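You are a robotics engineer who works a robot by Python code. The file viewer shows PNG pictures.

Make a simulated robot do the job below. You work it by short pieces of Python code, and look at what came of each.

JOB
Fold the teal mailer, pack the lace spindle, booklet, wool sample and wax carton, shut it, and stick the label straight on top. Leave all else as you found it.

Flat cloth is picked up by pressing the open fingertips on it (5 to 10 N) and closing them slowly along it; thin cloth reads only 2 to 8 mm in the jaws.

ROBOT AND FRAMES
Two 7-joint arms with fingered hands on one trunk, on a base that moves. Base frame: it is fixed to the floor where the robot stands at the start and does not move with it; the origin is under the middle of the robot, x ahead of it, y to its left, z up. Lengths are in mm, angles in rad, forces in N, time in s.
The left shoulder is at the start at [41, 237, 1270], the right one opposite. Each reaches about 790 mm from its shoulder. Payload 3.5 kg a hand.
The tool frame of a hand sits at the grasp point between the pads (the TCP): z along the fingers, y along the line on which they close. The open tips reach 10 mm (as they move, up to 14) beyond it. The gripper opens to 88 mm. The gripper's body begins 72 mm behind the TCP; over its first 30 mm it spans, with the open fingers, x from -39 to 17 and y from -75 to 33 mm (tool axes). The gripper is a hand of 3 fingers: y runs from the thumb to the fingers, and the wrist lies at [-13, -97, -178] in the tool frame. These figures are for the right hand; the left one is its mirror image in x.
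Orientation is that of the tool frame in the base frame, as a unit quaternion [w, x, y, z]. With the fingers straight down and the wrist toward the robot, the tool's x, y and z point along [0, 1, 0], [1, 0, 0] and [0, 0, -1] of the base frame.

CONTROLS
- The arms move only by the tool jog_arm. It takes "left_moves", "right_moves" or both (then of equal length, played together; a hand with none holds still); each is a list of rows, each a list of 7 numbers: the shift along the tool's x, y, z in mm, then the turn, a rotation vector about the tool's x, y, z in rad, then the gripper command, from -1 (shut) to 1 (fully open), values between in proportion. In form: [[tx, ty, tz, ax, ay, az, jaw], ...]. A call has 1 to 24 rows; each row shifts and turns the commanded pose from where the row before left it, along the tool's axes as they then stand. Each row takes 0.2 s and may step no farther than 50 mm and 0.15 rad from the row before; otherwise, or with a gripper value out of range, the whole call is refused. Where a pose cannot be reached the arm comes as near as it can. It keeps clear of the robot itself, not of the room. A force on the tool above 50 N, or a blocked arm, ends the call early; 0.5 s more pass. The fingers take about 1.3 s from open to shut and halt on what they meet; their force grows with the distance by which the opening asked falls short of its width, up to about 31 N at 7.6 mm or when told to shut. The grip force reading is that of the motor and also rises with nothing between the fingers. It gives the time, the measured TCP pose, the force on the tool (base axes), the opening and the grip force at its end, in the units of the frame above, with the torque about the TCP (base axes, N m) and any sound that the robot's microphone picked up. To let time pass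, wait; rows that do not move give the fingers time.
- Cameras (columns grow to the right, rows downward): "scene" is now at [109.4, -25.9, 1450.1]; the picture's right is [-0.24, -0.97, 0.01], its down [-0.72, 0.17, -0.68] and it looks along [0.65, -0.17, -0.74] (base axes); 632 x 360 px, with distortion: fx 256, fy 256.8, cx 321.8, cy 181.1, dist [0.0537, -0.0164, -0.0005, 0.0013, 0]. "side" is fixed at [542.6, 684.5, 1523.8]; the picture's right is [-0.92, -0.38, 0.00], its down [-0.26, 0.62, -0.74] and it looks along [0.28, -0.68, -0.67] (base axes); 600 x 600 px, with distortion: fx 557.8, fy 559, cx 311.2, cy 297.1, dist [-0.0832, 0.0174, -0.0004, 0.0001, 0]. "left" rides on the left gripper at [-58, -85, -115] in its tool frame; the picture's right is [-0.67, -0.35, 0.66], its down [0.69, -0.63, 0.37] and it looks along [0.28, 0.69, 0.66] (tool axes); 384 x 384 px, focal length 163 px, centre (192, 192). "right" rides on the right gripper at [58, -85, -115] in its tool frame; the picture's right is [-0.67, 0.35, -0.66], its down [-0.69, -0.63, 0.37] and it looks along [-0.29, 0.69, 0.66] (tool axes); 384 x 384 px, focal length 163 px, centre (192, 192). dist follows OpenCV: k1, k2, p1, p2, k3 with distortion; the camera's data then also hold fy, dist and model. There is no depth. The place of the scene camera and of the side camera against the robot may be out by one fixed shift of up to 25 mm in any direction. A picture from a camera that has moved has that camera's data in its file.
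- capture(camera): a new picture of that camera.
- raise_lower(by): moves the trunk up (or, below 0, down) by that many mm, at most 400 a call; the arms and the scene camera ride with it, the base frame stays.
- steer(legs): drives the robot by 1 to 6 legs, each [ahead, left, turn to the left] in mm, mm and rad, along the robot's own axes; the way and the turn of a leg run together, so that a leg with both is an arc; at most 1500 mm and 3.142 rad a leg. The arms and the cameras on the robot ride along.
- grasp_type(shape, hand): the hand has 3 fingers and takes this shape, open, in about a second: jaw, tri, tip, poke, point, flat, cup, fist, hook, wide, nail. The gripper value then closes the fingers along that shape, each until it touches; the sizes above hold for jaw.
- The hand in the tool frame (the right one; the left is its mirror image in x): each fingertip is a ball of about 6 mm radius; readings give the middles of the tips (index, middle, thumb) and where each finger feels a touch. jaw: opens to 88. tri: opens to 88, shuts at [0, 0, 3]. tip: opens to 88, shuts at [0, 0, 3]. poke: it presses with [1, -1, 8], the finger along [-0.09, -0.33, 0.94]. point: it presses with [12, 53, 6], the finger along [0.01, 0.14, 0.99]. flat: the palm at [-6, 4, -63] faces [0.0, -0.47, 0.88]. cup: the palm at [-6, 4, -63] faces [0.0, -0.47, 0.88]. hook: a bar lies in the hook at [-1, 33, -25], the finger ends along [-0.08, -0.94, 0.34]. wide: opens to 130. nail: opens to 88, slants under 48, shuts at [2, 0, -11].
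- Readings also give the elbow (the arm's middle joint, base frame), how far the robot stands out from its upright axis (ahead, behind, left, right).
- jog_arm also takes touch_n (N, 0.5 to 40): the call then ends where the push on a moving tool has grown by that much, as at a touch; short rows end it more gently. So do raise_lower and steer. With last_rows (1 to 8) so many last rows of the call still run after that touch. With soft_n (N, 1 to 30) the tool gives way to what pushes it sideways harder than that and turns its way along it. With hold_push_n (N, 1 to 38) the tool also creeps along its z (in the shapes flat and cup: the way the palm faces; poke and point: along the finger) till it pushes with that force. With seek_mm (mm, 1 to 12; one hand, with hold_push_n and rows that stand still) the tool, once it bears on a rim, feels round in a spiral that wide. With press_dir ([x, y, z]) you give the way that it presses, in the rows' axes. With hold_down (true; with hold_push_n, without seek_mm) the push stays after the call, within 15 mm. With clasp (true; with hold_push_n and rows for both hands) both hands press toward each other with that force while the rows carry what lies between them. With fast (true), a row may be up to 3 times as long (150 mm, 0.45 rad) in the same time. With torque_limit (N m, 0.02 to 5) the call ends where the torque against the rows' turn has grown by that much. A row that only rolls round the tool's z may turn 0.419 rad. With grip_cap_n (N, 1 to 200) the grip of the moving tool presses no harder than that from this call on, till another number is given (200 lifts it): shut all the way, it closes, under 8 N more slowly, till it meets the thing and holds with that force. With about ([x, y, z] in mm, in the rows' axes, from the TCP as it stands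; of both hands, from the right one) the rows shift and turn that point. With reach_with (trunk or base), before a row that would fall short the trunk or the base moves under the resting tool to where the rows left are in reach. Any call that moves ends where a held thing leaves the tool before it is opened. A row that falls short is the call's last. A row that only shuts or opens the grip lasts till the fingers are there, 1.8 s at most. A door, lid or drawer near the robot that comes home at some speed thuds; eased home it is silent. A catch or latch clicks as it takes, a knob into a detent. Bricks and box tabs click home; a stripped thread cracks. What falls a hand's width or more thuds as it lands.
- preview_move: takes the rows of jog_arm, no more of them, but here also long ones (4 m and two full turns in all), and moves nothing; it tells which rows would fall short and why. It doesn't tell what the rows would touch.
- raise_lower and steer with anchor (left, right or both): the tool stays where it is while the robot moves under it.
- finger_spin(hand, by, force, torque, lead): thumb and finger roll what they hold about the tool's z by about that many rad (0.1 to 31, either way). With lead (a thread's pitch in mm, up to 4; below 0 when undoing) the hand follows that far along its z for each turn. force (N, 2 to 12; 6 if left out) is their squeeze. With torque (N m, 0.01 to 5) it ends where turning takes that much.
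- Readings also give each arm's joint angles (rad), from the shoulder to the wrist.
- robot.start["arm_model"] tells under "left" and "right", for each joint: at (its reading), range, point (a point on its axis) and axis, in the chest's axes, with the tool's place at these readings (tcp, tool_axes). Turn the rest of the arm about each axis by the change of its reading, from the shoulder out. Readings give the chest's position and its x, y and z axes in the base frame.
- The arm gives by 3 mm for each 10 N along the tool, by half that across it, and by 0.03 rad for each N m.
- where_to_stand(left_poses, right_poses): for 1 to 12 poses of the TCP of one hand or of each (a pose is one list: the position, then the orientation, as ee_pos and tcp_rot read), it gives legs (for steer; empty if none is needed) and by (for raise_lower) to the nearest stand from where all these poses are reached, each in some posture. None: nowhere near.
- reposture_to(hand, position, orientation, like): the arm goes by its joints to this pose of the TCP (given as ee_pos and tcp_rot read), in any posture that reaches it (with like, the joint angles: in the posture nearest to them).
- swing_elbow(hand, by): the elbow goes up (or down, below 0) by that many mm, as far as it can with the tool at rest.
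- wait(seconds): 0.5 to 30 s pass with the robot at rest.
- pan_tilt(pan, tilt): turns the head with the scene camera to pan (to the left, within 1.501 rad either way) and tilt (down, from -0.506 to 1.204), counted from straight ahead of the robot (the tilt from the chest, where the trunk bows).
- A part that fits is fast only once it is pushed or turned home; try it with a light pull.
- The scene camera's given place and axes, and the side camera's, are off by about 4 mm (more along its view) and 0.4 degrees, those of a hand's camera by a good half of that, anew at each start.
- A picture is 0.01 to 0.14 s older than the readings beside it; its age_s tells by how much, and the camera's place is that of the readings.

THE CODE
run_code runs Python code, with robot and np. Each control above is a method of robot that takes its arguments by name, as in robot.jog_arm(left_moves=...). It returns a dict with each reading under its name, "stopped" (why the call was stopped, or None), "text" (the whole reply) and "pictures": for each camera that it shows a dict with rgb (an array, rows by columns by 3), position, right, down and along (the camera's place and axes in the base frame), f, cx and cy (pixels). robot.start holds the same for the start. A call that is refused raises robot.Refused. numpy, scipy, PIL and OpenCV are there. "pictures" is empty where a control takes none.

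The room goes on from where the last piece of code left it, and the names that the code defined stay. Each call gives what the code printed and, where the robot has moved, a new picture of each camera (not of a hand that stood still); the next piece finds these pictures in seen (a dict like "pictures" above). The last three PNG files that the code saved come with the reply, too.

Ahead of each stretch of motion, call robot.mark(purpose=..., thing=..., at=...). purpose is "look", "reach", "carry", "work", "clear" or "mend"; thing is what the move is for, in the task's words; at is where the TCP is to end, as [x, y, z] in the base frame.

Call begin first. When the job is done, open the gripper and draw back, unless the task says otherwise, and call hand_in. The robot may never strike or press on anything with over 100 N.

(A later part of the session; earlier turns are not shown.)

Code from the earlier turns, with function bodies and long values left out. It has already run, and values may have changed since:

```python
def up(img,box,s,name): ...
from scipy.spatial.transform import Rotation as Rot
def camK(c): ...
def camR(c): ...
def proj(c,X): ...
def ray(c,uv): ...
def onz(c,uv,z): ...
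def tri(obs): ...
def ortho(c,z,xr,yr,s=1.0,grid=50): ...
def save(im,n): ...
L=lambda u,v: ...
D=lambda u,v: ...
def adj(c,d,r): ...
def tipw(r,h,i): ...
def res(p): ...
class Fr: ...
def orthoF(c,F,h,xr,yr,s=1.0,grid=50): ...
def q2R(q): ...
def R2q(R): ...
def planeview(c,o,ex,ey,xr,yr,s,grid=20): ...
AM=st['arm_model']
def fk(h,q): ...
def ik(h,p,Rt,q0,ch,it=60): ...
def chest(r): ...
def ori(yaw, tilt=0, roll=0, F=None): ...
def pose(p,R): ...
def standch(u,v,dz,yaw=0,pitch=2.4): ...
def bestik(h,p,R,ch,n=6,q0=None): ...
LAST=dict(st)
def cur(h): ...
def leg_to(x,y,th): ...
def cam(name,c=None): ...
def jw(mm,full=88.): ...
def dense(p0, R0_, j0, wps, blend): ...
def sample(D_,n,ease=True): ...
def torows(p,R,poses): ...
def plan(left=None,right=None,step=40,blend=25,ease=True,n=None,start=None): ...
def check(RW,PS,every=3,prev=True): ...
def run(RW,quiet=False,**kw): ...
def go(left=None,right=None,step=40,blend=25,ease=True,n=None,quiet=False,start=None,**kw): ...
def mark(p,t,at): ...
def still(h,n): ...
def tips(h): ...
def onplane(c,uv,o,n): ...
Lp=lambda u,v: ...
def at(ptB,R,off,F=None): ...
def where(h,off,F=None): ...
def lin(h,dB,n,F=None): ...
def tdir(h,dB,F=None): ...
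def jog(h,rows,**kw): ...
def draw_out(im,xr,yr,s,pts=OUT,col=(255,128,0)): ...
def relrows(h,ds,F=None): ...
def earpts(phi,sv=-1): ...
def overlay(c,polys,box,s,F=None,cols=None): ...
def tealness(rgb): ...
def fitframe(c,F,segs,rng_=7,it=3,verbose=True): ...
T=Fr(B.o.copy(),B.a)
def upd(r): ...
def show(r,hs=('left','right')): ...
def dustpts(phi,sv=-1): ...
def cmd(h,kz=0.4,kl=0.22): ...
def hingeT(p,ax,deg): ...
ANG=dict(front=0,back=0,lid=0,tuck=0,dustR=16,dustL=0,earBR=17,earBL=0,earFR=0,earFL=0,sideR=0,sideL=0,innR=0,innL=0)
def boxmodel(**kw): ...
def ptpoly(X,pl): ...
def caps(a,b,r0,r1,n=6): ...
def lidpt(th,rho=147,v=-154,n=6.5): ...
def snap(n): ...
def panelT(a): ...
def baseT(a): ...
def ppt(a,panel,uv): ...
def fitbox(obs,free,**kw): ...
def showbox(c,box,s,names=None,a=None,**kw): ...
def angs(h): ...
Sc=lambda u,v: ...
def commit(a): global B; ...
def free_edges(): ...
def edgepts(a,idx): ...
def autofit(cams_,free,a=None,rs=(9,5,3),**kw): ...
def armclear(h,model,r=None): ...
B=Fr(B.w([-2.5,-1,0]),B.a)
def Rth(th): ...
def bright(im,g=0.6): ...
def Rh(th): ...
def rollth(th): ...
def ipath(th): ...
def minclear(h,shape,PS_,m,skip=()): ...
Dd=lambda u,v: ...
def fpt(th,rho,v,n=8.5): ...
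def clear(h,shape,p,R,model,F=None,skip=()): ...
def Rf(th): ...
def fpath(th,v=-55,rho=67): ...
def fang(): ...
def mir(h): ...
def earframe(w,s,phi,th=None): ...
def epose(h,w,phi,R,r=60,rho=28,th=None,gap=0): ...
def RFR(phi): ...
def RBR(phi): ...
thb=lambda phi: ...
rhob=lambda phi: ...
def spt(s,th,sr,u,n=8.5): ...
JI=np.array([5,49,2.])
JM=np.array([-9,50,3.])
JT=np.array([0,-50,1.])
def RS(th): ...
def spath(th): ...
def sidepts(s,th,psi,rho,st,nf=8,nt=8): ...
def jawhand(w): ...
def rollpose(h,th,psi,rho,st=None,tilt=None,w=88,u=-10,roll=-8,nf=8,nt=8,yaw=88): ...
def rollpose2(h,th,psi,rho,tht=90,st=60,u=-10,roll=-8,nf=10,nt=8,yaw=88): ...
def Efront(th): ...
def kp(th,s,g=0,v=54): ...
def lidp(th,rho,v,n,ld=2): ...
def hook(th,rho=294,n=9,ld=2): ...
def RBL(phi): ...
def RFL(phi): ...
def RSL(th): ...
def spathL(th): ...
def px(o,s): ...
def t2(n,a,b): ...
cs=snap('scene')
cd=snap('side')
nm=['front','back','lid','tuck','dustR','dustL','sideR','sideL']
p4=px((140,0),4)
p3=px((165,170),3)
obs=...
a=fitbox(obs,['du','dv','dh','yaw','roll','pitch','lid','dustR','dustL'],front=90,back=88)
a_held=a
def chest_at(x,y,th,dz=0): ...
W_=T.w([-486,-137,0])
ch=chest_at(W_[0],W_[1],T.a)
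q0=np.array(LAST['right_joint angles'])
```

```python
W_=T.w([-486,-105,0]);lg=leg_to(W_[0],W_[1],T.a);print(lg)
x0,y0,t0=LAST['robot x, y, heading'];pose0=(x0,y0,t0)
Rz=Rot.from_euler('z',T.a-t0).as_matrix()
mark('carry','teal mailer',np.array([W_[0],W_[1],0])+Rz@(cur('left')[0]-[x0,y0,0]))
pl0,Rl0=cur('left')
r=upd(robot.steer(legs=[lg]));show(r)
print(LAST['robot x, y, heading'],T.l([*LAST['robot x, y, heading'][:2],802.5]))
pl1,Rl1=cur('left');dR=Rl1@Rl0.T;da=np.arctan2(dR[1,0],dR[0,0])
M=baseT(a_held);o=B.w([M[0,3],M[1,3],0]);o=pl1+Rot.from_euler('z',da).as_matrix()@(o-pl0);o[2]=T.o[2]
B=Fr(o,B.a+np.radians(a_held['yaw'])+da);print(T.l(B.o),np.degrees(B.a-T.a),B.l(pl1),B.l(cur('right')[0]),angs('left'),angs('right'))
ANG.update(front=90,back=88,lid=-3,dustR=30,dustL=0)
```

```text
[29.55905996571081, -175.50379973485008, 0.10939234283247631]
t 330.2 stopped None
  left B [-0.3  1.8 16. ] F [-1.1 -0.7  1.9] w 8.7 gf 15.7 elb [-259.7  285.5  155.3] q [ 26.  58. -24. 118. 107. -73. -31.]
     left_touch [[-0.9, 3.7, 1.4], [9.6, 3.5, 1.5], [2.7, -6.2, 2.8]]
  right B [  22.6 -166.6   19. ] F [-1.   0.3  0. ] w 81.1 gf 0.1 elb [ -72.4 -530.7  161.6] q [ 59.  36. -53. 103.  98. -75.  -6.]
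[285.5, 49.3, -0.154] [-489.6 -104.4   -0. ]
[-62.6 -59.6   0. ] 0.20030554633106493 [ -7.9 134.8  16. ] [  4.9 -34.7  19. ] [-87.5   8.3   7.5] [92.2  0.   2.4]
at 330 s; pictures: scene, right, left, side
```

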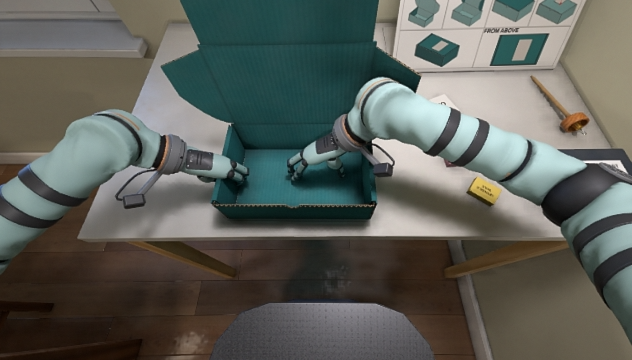

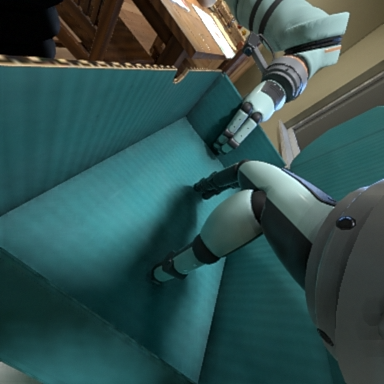

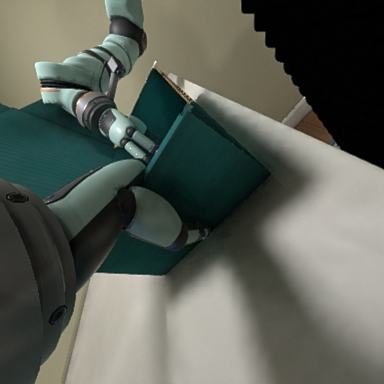

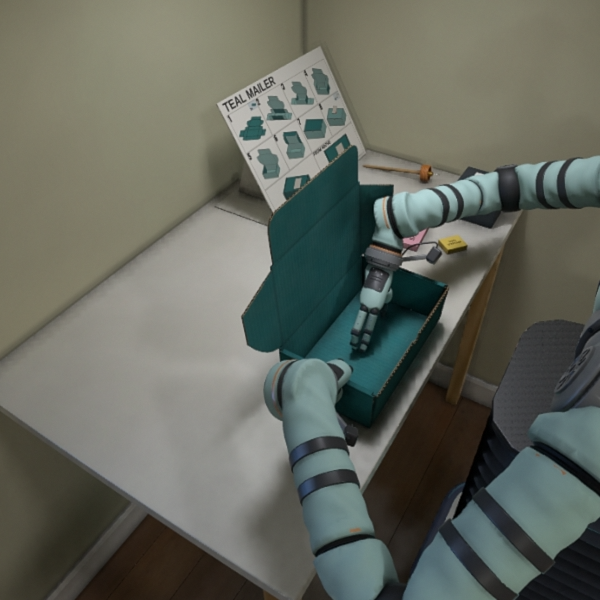

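```python
def flappt(s,rho,w,n,**kw):
    a=dict(ANG);a.update(kw);M=panelT(a)['dustL' if s>0 else 'dustR']
    return (M@np.array([165+rho,s*(126.5+w),-0.5-n,1]))[:3]
print(JI,JM,JT)
def flappose(h,phi,rho=95,w=60,n=8.5,o=(0,-8,-35),**kw):
    s=1 if h=='left' else -1
    P=flappt(s,rho,w,n,**{'dustL' if s>0 else 'dustR':phi},**kw)
    R=ori(s*o[0],o[1],s*o[2]);return at(P,R,np.array([5,48.5,2.5])*mir(h)),R,1.0
pl,Rl=cur('left');pr,Rr=cur('right')
j26=jw(28)
Rm=ori(-80,6,6)
pre=flappose('left',0,n=22,w=64)
WL=[(pl+[0,0,3],Rl,j26),(B.w([-10,137,108]),Rm,j26),(at([55,228,175],ori(-25,-4,-22),np.array([5,48.5,2.5])*mir('left')),ori(-25,-4,-22),0.8),
    (flappose('left',0,n=24,w=98)[0],ori(-5,-8,-33),1.0),pre]
RW,PS=plan(left=WL[1:],step=35,blend=25,start={'left':(pl+[0,0,3],Rl)})
check(RW,PS,every=2,prev=True)
m=boxmodel()
for i,(p,R,j) in enumerate(PS['left']):
    if i>2: print(i,clear('left',jawhand(44*(j+1)),p,R,m))
for ph in (0,20,40,60,80,100,110):
    p,R,j=flappose('left',ph,o=(ph*.15,-8,-35));print(ph,B.l(p),clear('left','jaw',p,R,boxmodel(dustL=ph)))
```

```text
[ 5. 49.  2.] [-9. 50.  3.] [  0. -50.   1.]
left 1 tcp [ -9.1 136.1  69.8] err 0 q [ 31.  63. -22. 123. 109. -74. -18.] elb [-232.7  449.   185.1] wr [-30.3 251.4 235.5]
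left 3 tcp [ -8.  146.9 114. ] err 0 q [ 34.  69. -20. 125. 113. -74.  -6.] elb [-228.7  462.2  220.2] wr [-34.  259.7 280.7]
left 5 tcp [ -3.3 169.7 127.6] err 0 q [ 32.  74. -17. 124. 116. -72.   1.] elb [-241.2  473.7  241. ] wr [-32.9 282.9 293.6]
left 7 tcp [  1.4 192.5 141.3] err 0 q [ 30.  79. -14. 122. 119. -70.   9.] elb [-253.6  482.8  263.4] wr [-31.8 305.4 306.8]
left 9 tcp [  6.1 215.3 155. ] err 0 q [ 28.  84. -12. 120. 123. -68.  16.] elb [-265.5  489.4  287.1] wr [-30.6 327.2 320.4]
left 11 tcp [ 10.8 238.1 168.7] err 0 q [ 27.  90. -11. 117. 126. -67.  23.] elb [-276.4  493.3  311.8] wr [-29.2 348.5 334.3]
left 13 tcp [ 22.7 251.2 178.7] err 0 q [ 28.  92. -12. 114. 128. -66.  32.] elb [-277.2  493.2  324.7] wr [-22.  362.4 342.6]
left 15 tcp [ 52.8 240.1 179.4] err 0 q [ 36.  88. -19. 111. 124. -65.  44.] elb [-256.7  488.   310. ] wr [ -1.9 357.5 335.7]
left 17 tcp [ 68.1 211.7 179.8] err 0 q [ 41.  85. -24. 113. 114. -61.  59.] elb [-242.1  483.1  303. ] wr [  0.5 331.2 329.3]
left 18 tcp [ 67.4 199.9 179.9] err 0 q [ 42.  85. -25. 115. 111. -60.  64.] elb [-239.1  482.   302.2] wr [ -3.7 319.1 328. ]
every row is in reach
left fingertips at the last pose, as now bent (base frame): [[814.0, 211.0, 983.0], [818.0, 224.0, 975.0], [801.0, 221.0, 980.0]]
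3 {'palm': '82 dustL', 'wrist': '78 dustL', 'cam': '143 sideL', 'index': '24 innL', 'middle': '24 innL', 'thumb': '33 sideL'}
4 {'palm': '76 dustL', 'wrist': '79 dustL', 'cam': '148 dustL', 'index': '31 innL', 'middle': '30 sideL', 'thumb': '47 sideL'}
5 {'palm': '70 dustL', 'wrist': '81 dustL', 'cam': '150 dustL', 'index': '39 sideL', 'middle': '38 sideL', 'thumb': '61 sideL'}
6 {'palm': '64 dustL', 'wrist': '86 dustL', 'cam': '152 dustL', 'index': '48 sideL', 'middle': '48 sideL', 'thumb': '76 sideL'}
7 {'palm': '59 dustL', 'wrist': '91 dustL', 'cam': '155 dustL', 'index': '58 sideL', 'middle': '46 dustL', 'thumb': '89 sideL'}
8 {'palm': '53 dustL', 'wrist': '98 dustL', 'cam': '159 dustL', 'index': '55 dustL', 'middle': '40 dustL', 'thumb': '92 dustL'}
9 {'palm': '51 dustL', 'wrist': '106 dustL', 'cam': '163 dustL', 'index': '48 dustL', 'middle': '34 dustL', 'thumb': '95 dustL'}
10 {'palm': '54 dustL', 'wrist': '114 dustL', 'cam': '167 dustL', 'index': '41 dustL', 'middle': '29 dustL', 'thumb': '99 dustL'}
11 {'palm': '60 dustL', 'wrist': '123 dustL', 'cam': '173 dustL', 'index': '36 dustL', 'middle': '32 dustL', 'thumb': '104 dustL'}
12 {'palm': '69 dustL', 'wrist': '132 dustL', 'cam': '178 dustL', 'index': '36 dustL', 'middle': '40 dustL', 'thumb': '110 dustL'}
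13 {'palm': '70 dustL', 'wrist': '132 dustL', 'cam': '175 dustL', 'index': '32 dustL', 'middle': '38 dustL', 'thumb': '107 dustL'}
14 {'palm': '63 dustL', 'wrist': '123 dustL', 'cam': '163 dustL', 'index': '20 dustL', 'middle': '29 dustL', 'thumb': '95 dustL'}
15 {'palm': '59 dustL', 'wrist': '114 dustL', 'cam': '152 dustL', 'index': '15 dustL', 'middle': '26 dustL', 'thumb': '83 dustL'}
16 {'palm': '54 dustL', 'wrist': '103 dustL', 'cam': '140 dustL', 'index': '18 dustL', 'middle': '27 dustL', 'thumb': '69 dustL'}
17 {'palm': '39 dustL', 'wrist': '89 dustL', 'cam': '131 dustL', 'index': '16 dustL', 'middle': '19 dustL', 'thumb': '55 dustL'}
18 {'palm': '30 dustL', 'wrist': '82 dustL', 'cam': '127 dustL', 'index': '13 dustL', 'middle': '16 dustL', 'thumb': '50 dustL'}
0 [ 54.  195.9 181. ] {'palm': '29 dustL', 'wrist': '88 dustL', 'cam': '134 dustL', 'index': '1 dustL', 'middle': '3 dustL', 'thumb': '59 dustL'}
20 [ 32.6 192.7 182.9] {'palm': '31 dustL', 'wrist': '88 dustL', 'cam': '133 dustL', 'index': '1 dustL', 'middle': '6 dustL', 'thumb': '58 dustL'}
40 [ 12.8 182.3 184.6] {'palm': '34 dustL', 'wrist': '89 dustL', 'cam': '133 dustL', 'index': '1 dustL', 'middle': '9 dustL', 'thumb': '57 dustL'}
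60 [ -2.9 165.7 185.9] {'palm': '38 dustL', 'wrist': '91 dustL', 'cam': '134 dustL', 'index': '1 dustL', 'middle': '11 dustL', 'thumb': '58 dustL'}
80 [-12.8 144.6 186.8] {'palm': '42 dustL', 'wrist': '95 dustL', 'cam': '136 dustL', 'index': '1 dustL', 'middle': '12 dustL', 'thumb': '61 dustL'}
100 [-15.6 121.2 187.1] {'palm': '47 dustL', 'wrist': '99 dustL', 'cam': '139 dustL', 'index': '1 dustL', 'middle': '12 dustL', 'thumb': '66 dustL'}
110 [-14.3 109.4 186.9] {'palm': '49 dustL', 'wrist': '101 dustL', 'cam': '141 dustL', 'index': '1 dustL', 'middle': '11 dustL', 'thumb': '68 dustL'}
at 332 s; pictures: scene, side
```

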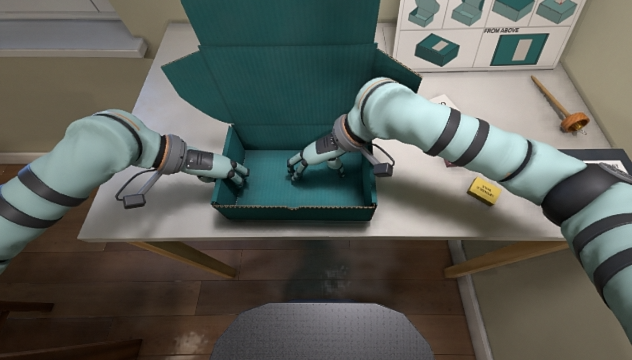

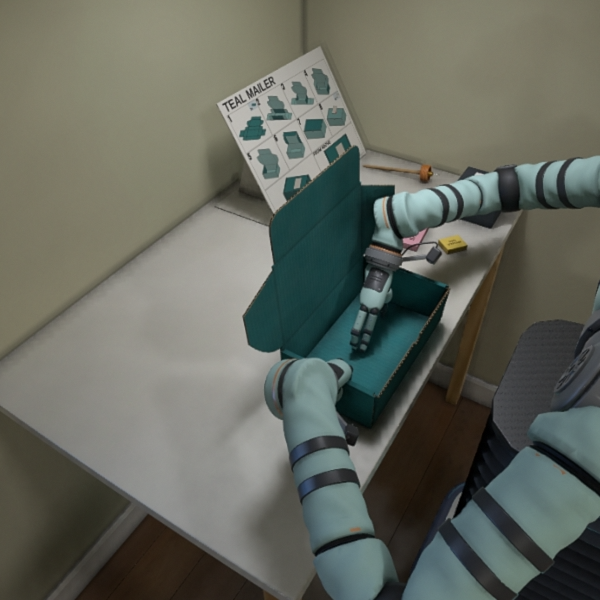

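```python
mark('clear','teal mailer left wall',pl+[0,0,3])
rl=lin('left',[0,0,3],3);rr=lin('right',[0,0,-9],3)
for x in rl: x[6]=j26
r=run({'left':rl,'right':rr},grip_cap_n=200,quiet=True)
if r['stopped']: r=run({'left':still('left',1)},quiet=True)
mark('work','teal mailer base',B.w([5,-35,7]))
r=jog('right',still('right',4),hold_push_n=14,hold_down=True,press_dir=tdir('right',[0,0,-1]))
print(LAST['left_grip_width'],tips('left'))
if LAST['left_grip_width']>22:
    mark('reach','teal mailer left dust flap',pre[0])
    r=go(left=WL[1:],step=35,blend=25)
```

```text
t 335.7 stopped None
  ( left F [-0.  -0.5  0. ] hold None elb h 155 )
  right B [  5.4 -35.2   7.6] F [ 0.2 -0.1 13.1] w 86.5 gf 0.0 elb [-116.8 -390.4  158.1] q [ 58.  35. -53. 102.  97. -74.  -8.]
     right_mean force [0.01, 0.62, 11.15]
     right_touch [None, [-7.3, 51.8, 9.6], [0.1, -52.4, 4.5]]
27.2 [[-11.8 114.   18.2]
 [  1.5 115.4  20.8]
 [ -8.1 155.   14.6]]
t 340.1 stopped None
  left B [ 65.6 201.6 181.4] F [ 0.4 -1.1  0.3] w 86.8 gf 0.1 elb [-243.3  483.   306.7] q [ 41.  86. -25. 116. 112. -59.  64.]
  ( right F [-0.6 -1.9 12.8] hold 14 elb h 156 )
at 340 s; pictures: scene, right, left, side
```

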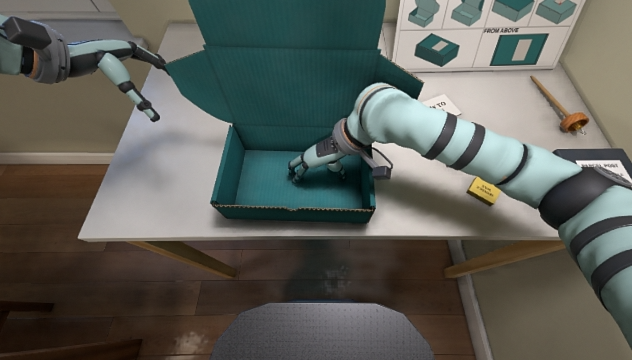

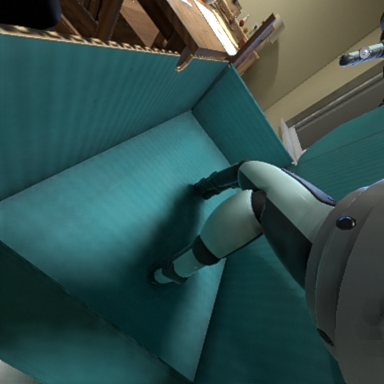

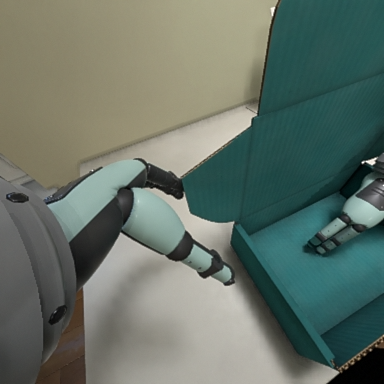

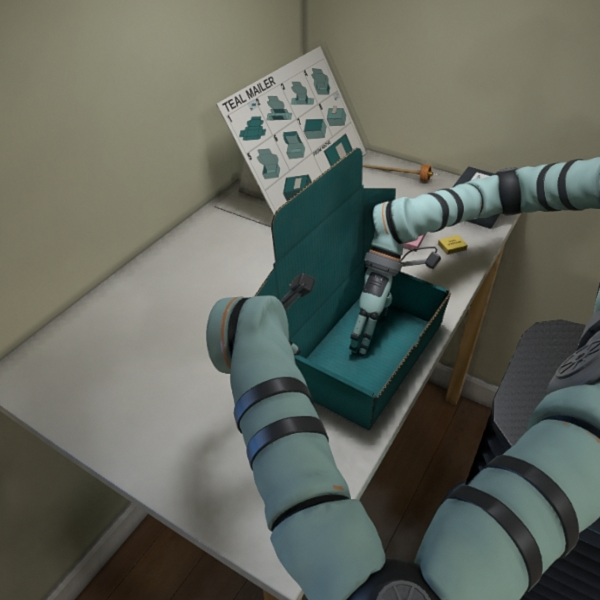

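```python
cs=cam('scene');cd=cam('side');cl=cam('left');cr=cam('right')
a=autofit([cs,cd,cl],['du','dv','yaw','lid','dustL','dustR','tuck'],rs=(7,4,3))
nm=['front','back','lid','tuck','dustR','dustL','sideR','sideL','innL','innR']
save(showbox(cs,(140,0,440,240),4,nm,a=a),'a.png');save(showbox(cd,(250,130,470,440),3,nm,a=a),'b.png');save(showbox(cl,(130,0,384,384),3,nm,a=a),'c.png')
```

```text
{'du': -1.8, 'dv': 10.1, 'yaw': -3.2, 'lid': -0.4, 'dustL': -0.8, 'dustR': 13.7, 'tuck': -1.4} n [128, 123, 106] mad 0.90
at 340 s; pictures: a.png, b.png, c.png
```

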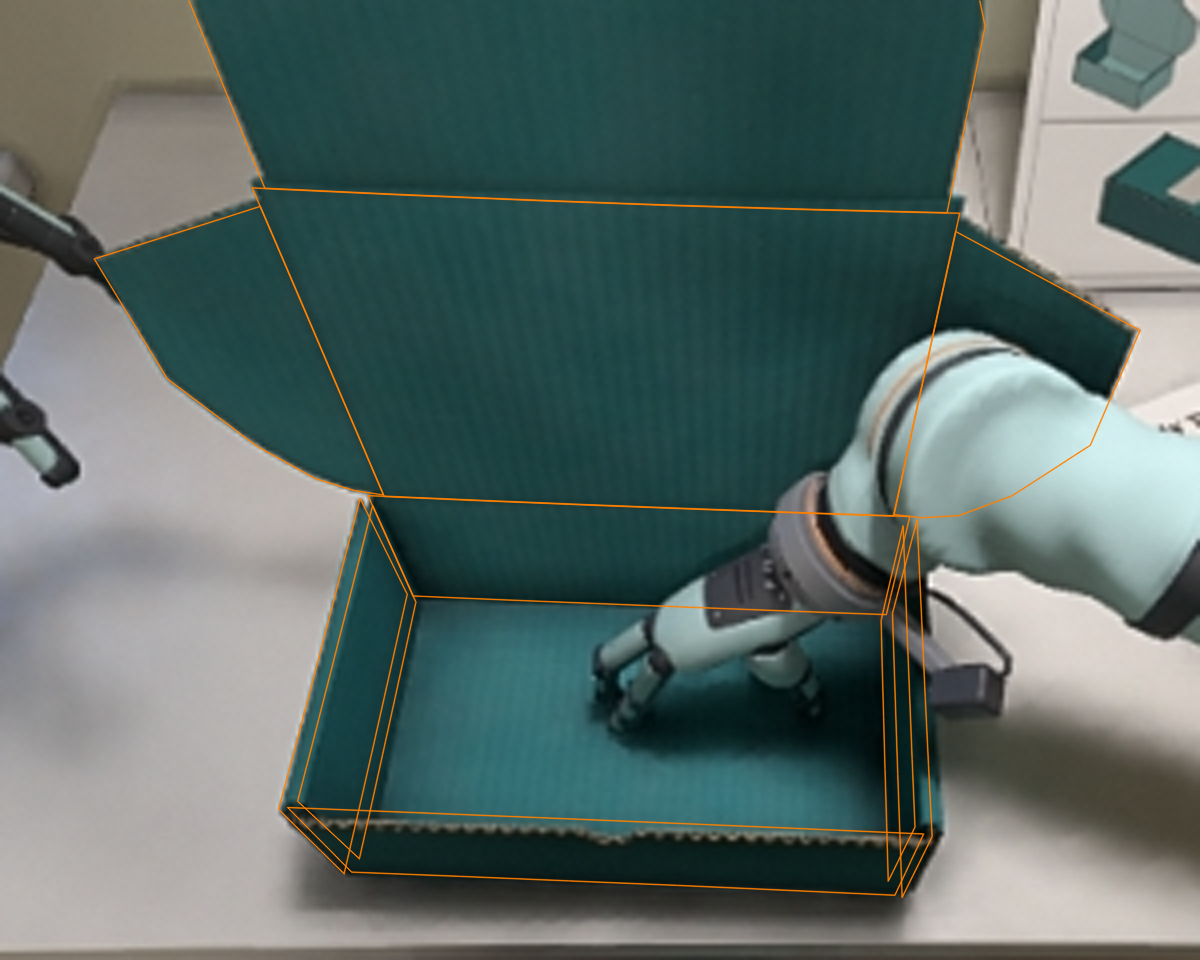

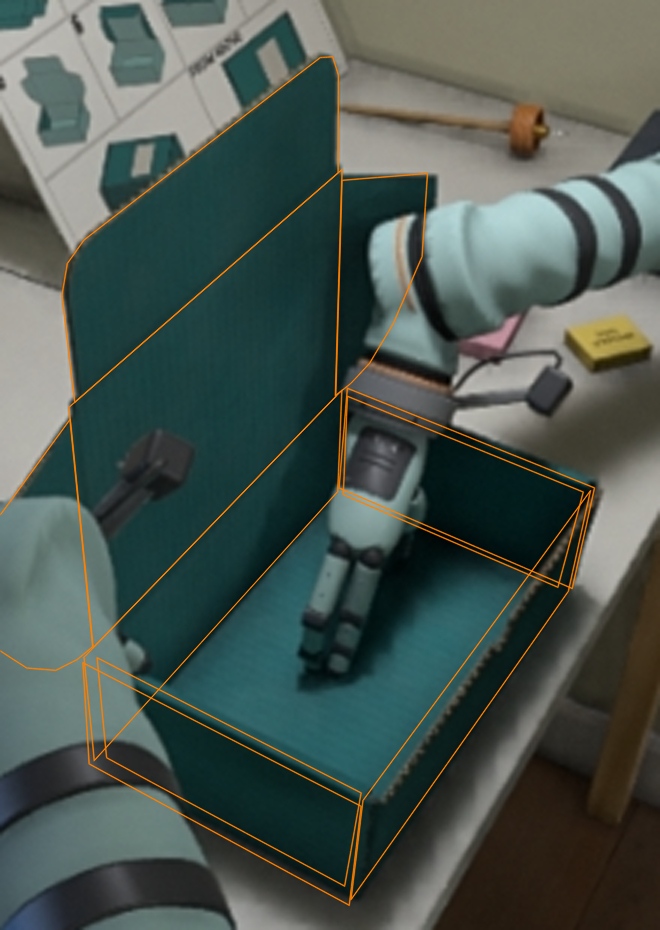

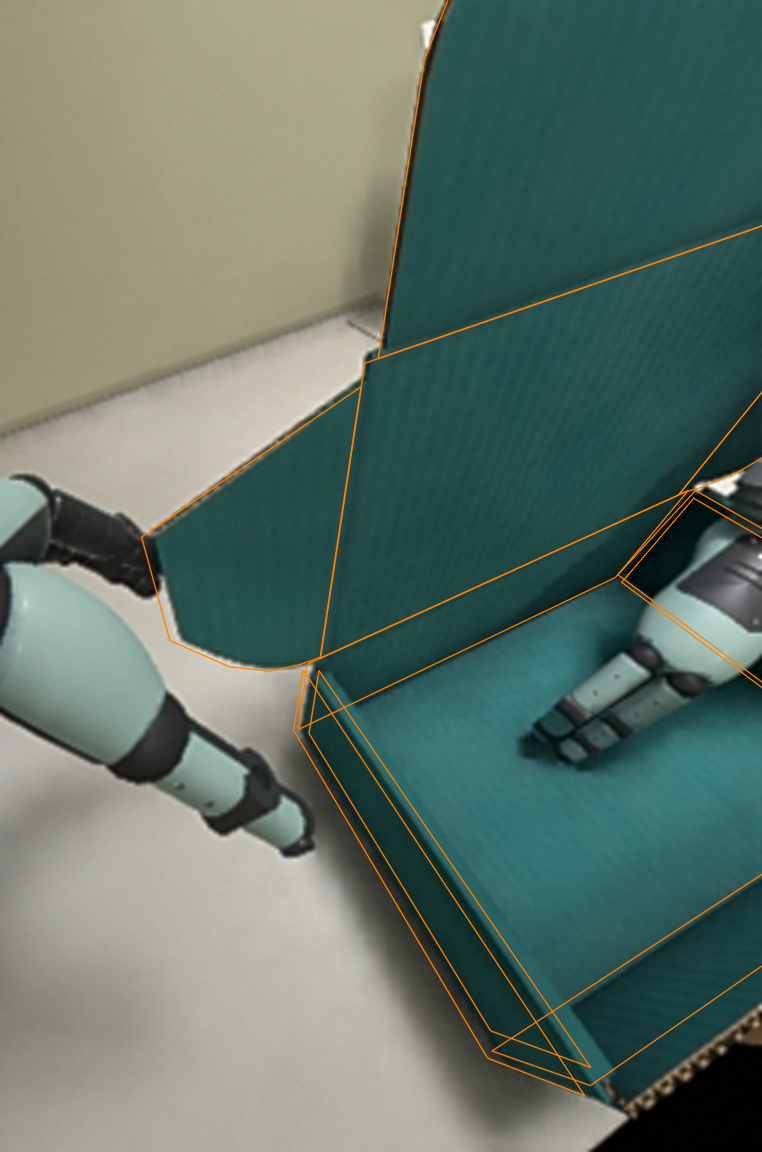

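```python
def upb(c,box,s,name,g=0.65):
    im=(255*(c['rgb']/255.)**g).astype(np.uint8);up(im,box,s,name)
upb(cs,(150,30,440,240),5,'a.png');upb(cl,(160,90,384,384),4,'b.png');upb(cr,(0,0,384,384),3,'c.png')
```

```text
at 340 s; pictures: a.png, b.png, c.png
```

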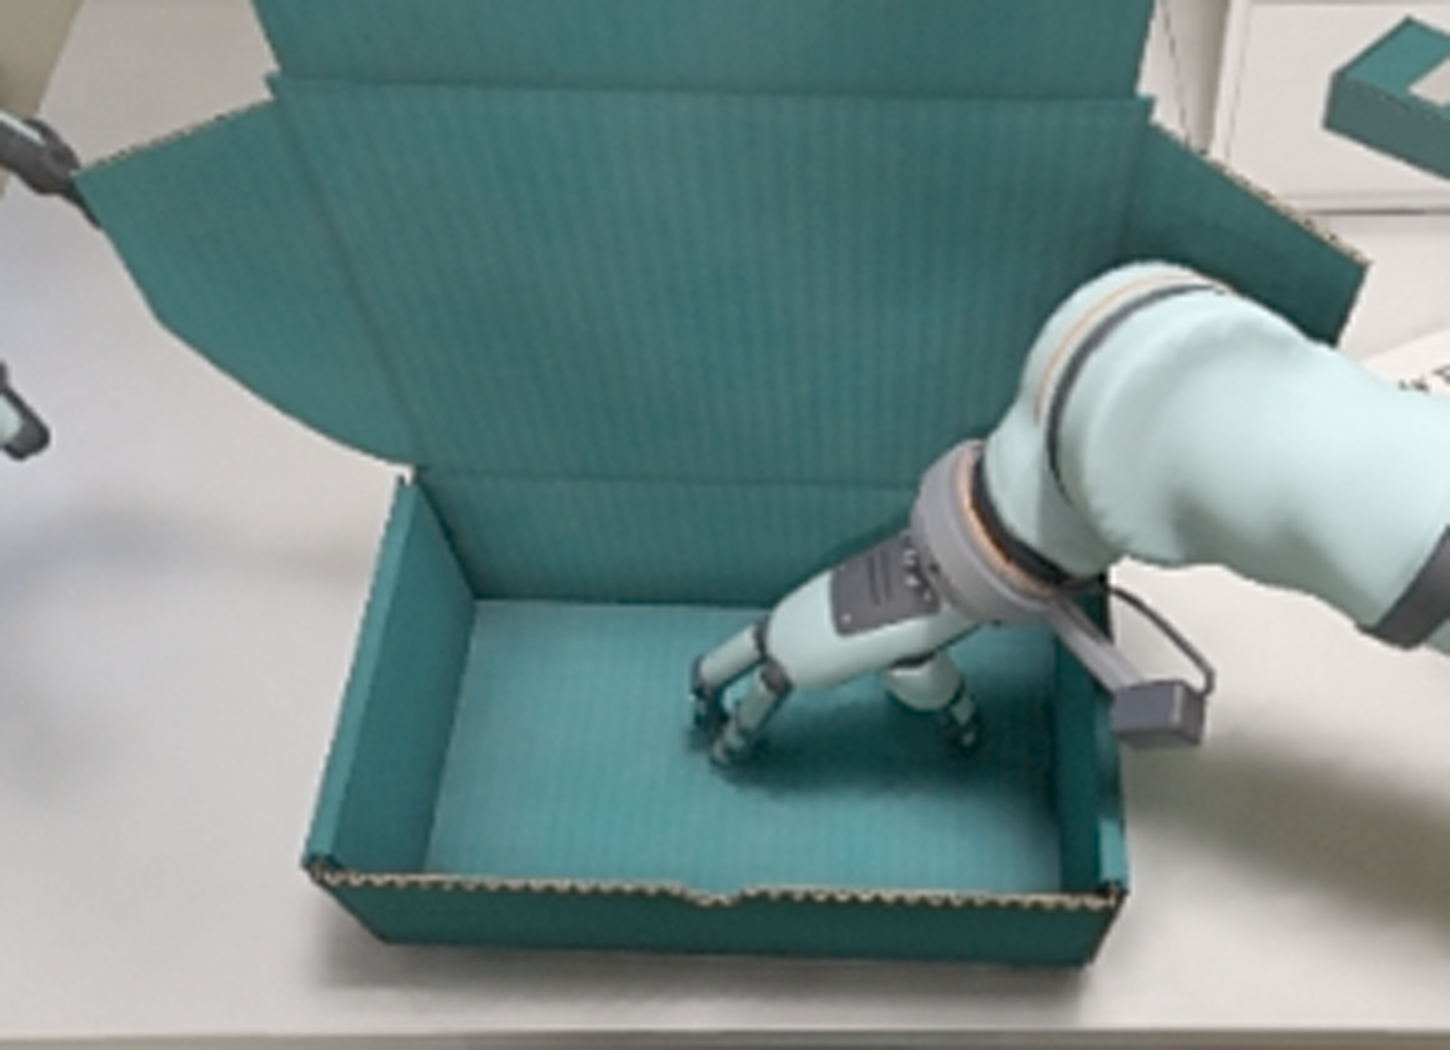

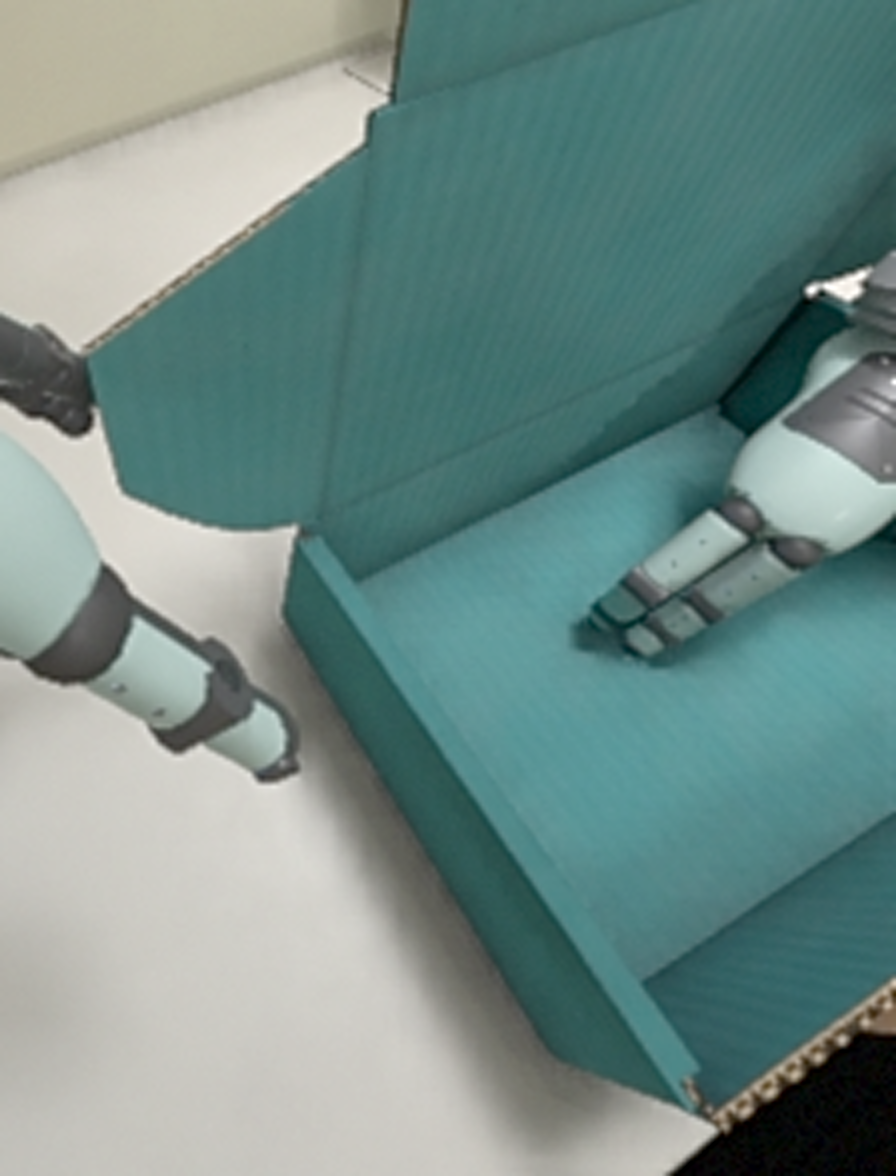

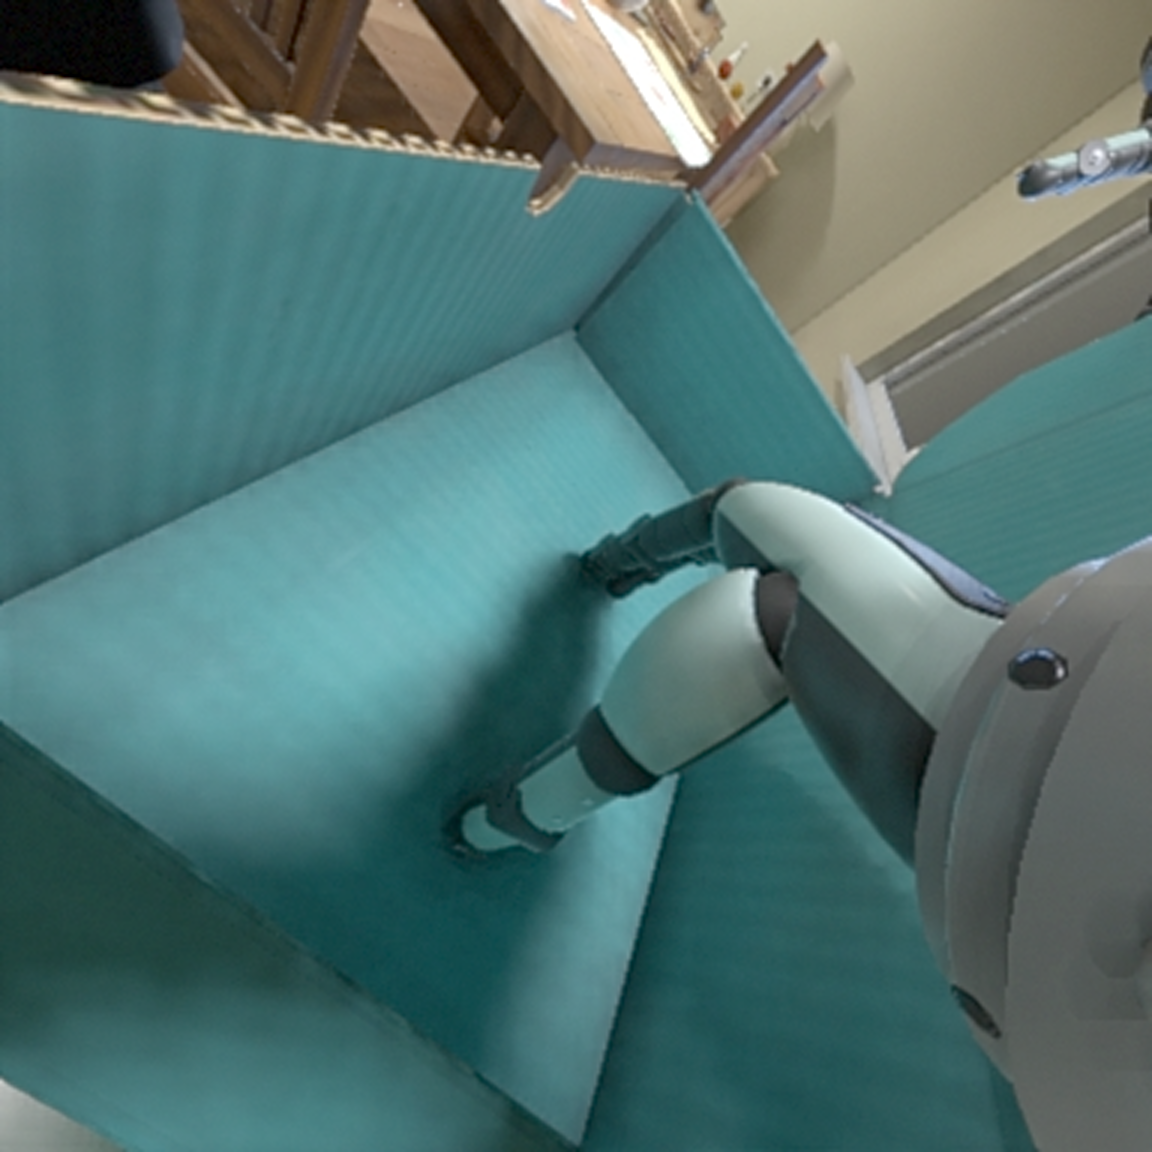

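```python
S5=px((150,30),5);L4=px((160,90),4);R3=px((0,0),3);D3=px((250,130),3)
P={'lidTL':[(cs,S5(268,74)),(cl,L4(372,111))],
'lidTR':[(cs,S5(1152,98)),(cd,D3(342,167))],
'dustL top':[(cs,S5(76,178)),(cl,L4(86,355))],
'dustL low':[(cs,S5(158,321)),(cl,L4(122,490)),(cr,R3(1024,372))],
'dustR top':[(cs,S5(1368,263)),(cd,D3(437,175))],
'front TL':[(cs,S5(316,877)),(cl,L4(719,1124)),(cr,R3(688,186))],
'front TR':[(cs,S5(1120,902)),(cd,D3(597,492))],
'spineL front in':[(cs,S5(333,857)),(cl,L4(697,1072)),(cr,R3(697,196))],
'spineL front out':[(cs,S5(308,855)),(cl,L4(684,1103))],
'spineL back in':[(cs,S5(416,484)),(cl,L4(320,536)),(cr,R3(876,485))],
'hingeL':[(cs,S5(420,468)),(cl,L4(320,515)),(cr,R3(897,491))],
'bottom FL':[(cs,S5(388,943)),(cl,L4(553,1056)),(cd,D3(360,900))],
'floor BR':[(cl,L4(718,406)),(cr,R3(580,1146))],
}
Q={}
for k,o in P.items():
    X,e=tri(o);Q[k]=B.l(X);print(k,Q[k],np.round(e,1))
z0=T.o[2]
for k,c,q,h in (('floorBL',cs,S5(472,598),0),('floorFL',cr,R3(575,329),0),('floorBR',cr,R3(580,1146),0),('floorF',cr,R3(0,605),0),('floorR',cr,R3(0,718),0),('floorR s',cs,S5(1057,700),0),('floorR s',cs,S5(1062,880),0),('floorL s',cs,S5(428,868),0),('botFR',cs,S5(1090,966),-2),('botFL',cs,S5(388,943),-2),('botBL',cl,L4(283,618),-2),('floorB',cl,L4(362,582),0),('floorF l',cl,L4(643,982),0),('floorF l',cl,L4(895,815),0)):
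    print(k,B.l(onz(c,q,z0+h)[0]))
```

```text
lidTL [ 97.4 125.1 243.5] [0.3 0.3]
lidTR [  82.7 -125.2  244.7] [1.7 1.7]
dustL top [ 97.8 197.7 208.8] [0.1 0.1]
dustL low [ 91.7 198.1 155.7] [1.4 1.5 2.8]
dustR top [  51.4 -191.   214.8] [1.2 1.2]
front TL [-84.2 140.   83.5] [0.8 0.8 0.7]
front TR [ -93.7 -130.    78.2] [0.5 0.5]
spineL front in [-77.3 136.1  84.1] [0.9 0.6 1. ]
spineL front out [-77.6 143.9  86.7] [1.2 1.2]
spineL back in [ 79.1 129.7  84.3] [1.9 1.5 2.8]
hingeL [ 84.1 126.8  90. ] [1.  1.5 1.5]
bottom FL [-80.3 143.4   2.6] [1.5 0.5 1.3]
floor BR [  63.  -123.2   12.4] [4.3 4.3]
floorBL [ 85.2 132.1   0. ]
floorFL [-78.6 150.4   0. ]
floorBR [  70.1 -121.     0. ]
floorF [ -89.7 -102.8    0. ]
floorR [ -74.7 -114.7    0. ]
floorR s [  29.7 -129.6    0. ]
floorR s [ -54.2 -124.9   -0. ]
floorL s [-46.3 133.3   0. ]
botFR [ -89.8 -133.2   -2. ]
botFL [-77.2 145.1  -2. ]
botBL [ 84.1 134.6  -2. ]
floorB [80.2 91.1  0. ]
floorF l [-80.9 101.    0. ]
floorF l [-87.3 -20.3   0. ]
at 340 s; pictures: none, as the robot has not moved
```

```python
a=dict(ANG);a.update(du=-3.5,dv=7.4,yaw=-2.8,back=90,lid=-4.2,front=87.6,dustR=24,dustL=0,tuck=0);commit(a)
print(tips('left'))
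WL=[flappose('left',0,w=57,n=12,o=(0,-8,-35))]+[flappose('left',ph,w=57,o=(ph*.15,-8,-35)) for ph in (12,25,40,55,70,85,98,108)]
RW,PS=plan(left=WL,step=14,blend=6)
print(len(RW['left']));check(RW,PS,every=6)
mark('work','teal mailer left dust flap',WL[-1][0])
RW['left']+=[[0,0,0,0,0,0,1.0]]*2
r=run(RW)
print(tips('left'))
```

```text
frame in table [-66.2 -56.3   0. ] -2.6
[[106.3 193.6 175.6]
 [108.2 205.5 166.9]
 [  9.4 203.1 186.3]]
12
left 5 tcp [  3.  172.7 184.7] err 0 q [ 35.  96. -22. 132. 100. -51.  82.] elb [-296.3  474.   345.3] wr [-83.1 281.7 332.8]
left 11 tcp [-16.1 112.7 186.1] err 3 q [  34.   42.   -0.  142.  100. -125.  122.] elb [-216.5  368.6  119.8] wr [-113.4  208.3  334.8]
every row is in reach
left fingertips at the last pose, as now bent (base frame): [[765.0, 142.0, 984.0], [767.0, 152.0, 974.0], [669.0, 145.0, 993.0]]
t 345.3 stopped None
  left B [-15.3 112.6 187.5] F [0.1 2.3 0.1] w 85.1 gf 0.0 elb [-244.3  458.5  285.5] q [ 44.  80. -23. 144.  87. -79. 122.]
     left_mean force [-0.45, 2.22, 0.64]
     left_touch [[-8.7, 53.0, 7.3], None, None]
  ( right F [-1.9 -1.6 13. ] hold 14 elb h 157 )
[[ 32.2 116.9 184.1]
 [ 31.  128.5 173. ]
 [-64.3 102.1 192.4]]
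at 345 s; pictures: scene, left, side
```

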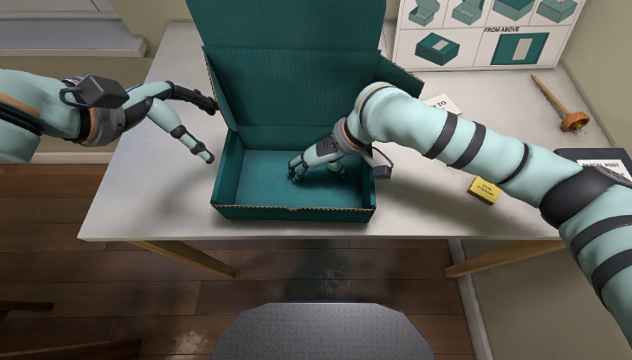

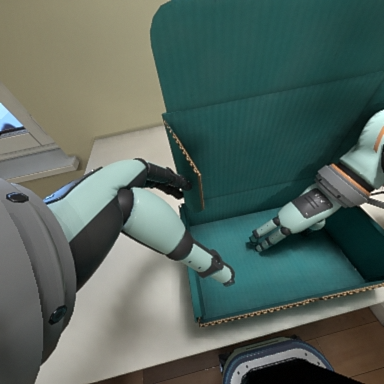

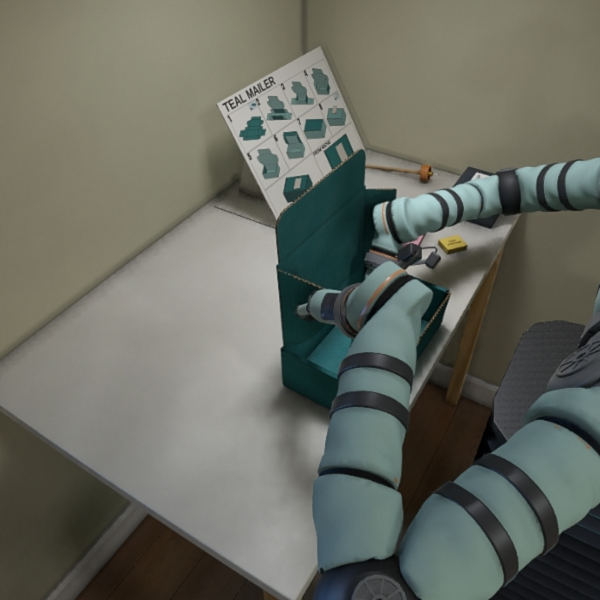

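```python
WL=[flappose('left',ph,w=57,n=n_,o=o_) for ph,n_,o_ in ((85,9,(12,-8,-33)),(62,10,(9,-8,-30)),(45,17,(6,-8,-26)))]
mark('clear','teal mailer left dust flap',WL[-1][0])
r=go(left=WL,step=22,blend=8)
cs=snap('scene');cd=snap('side')
up(cs['rgb'],(515,60,615,150),10,'a.png');up(cd['rgb'],(355,150,455,200),12,'b.png')
a=autofit([cs,cam('left')],['lid','dustL','dustR','tuck'],dustL=54,rs=(7,4,3))
save(showbox(cs,(140,0,440,240),4,nm,a=a),'c.png')
```

```text
t 347.2 stopped None
  left B [ 13.  180.1 184.2] F [-0.1 -0.   0.6] w 87.9 gf 0.1 elb [-271.3  469.1  305.9] q [ 38.  85. -17. 130. 102. -73.  86.]
  ( right F [-1.  -1.2 14. ] hold 14 elb h 161 )
{'lid': -5.2, 'dustL': 51.9, 'dustR': 21.3, 'tuck': 12.8} n [134, 48] mad 1.11
at 348 s; pictures: scene, left, side, a.png, b.png, c.png
```

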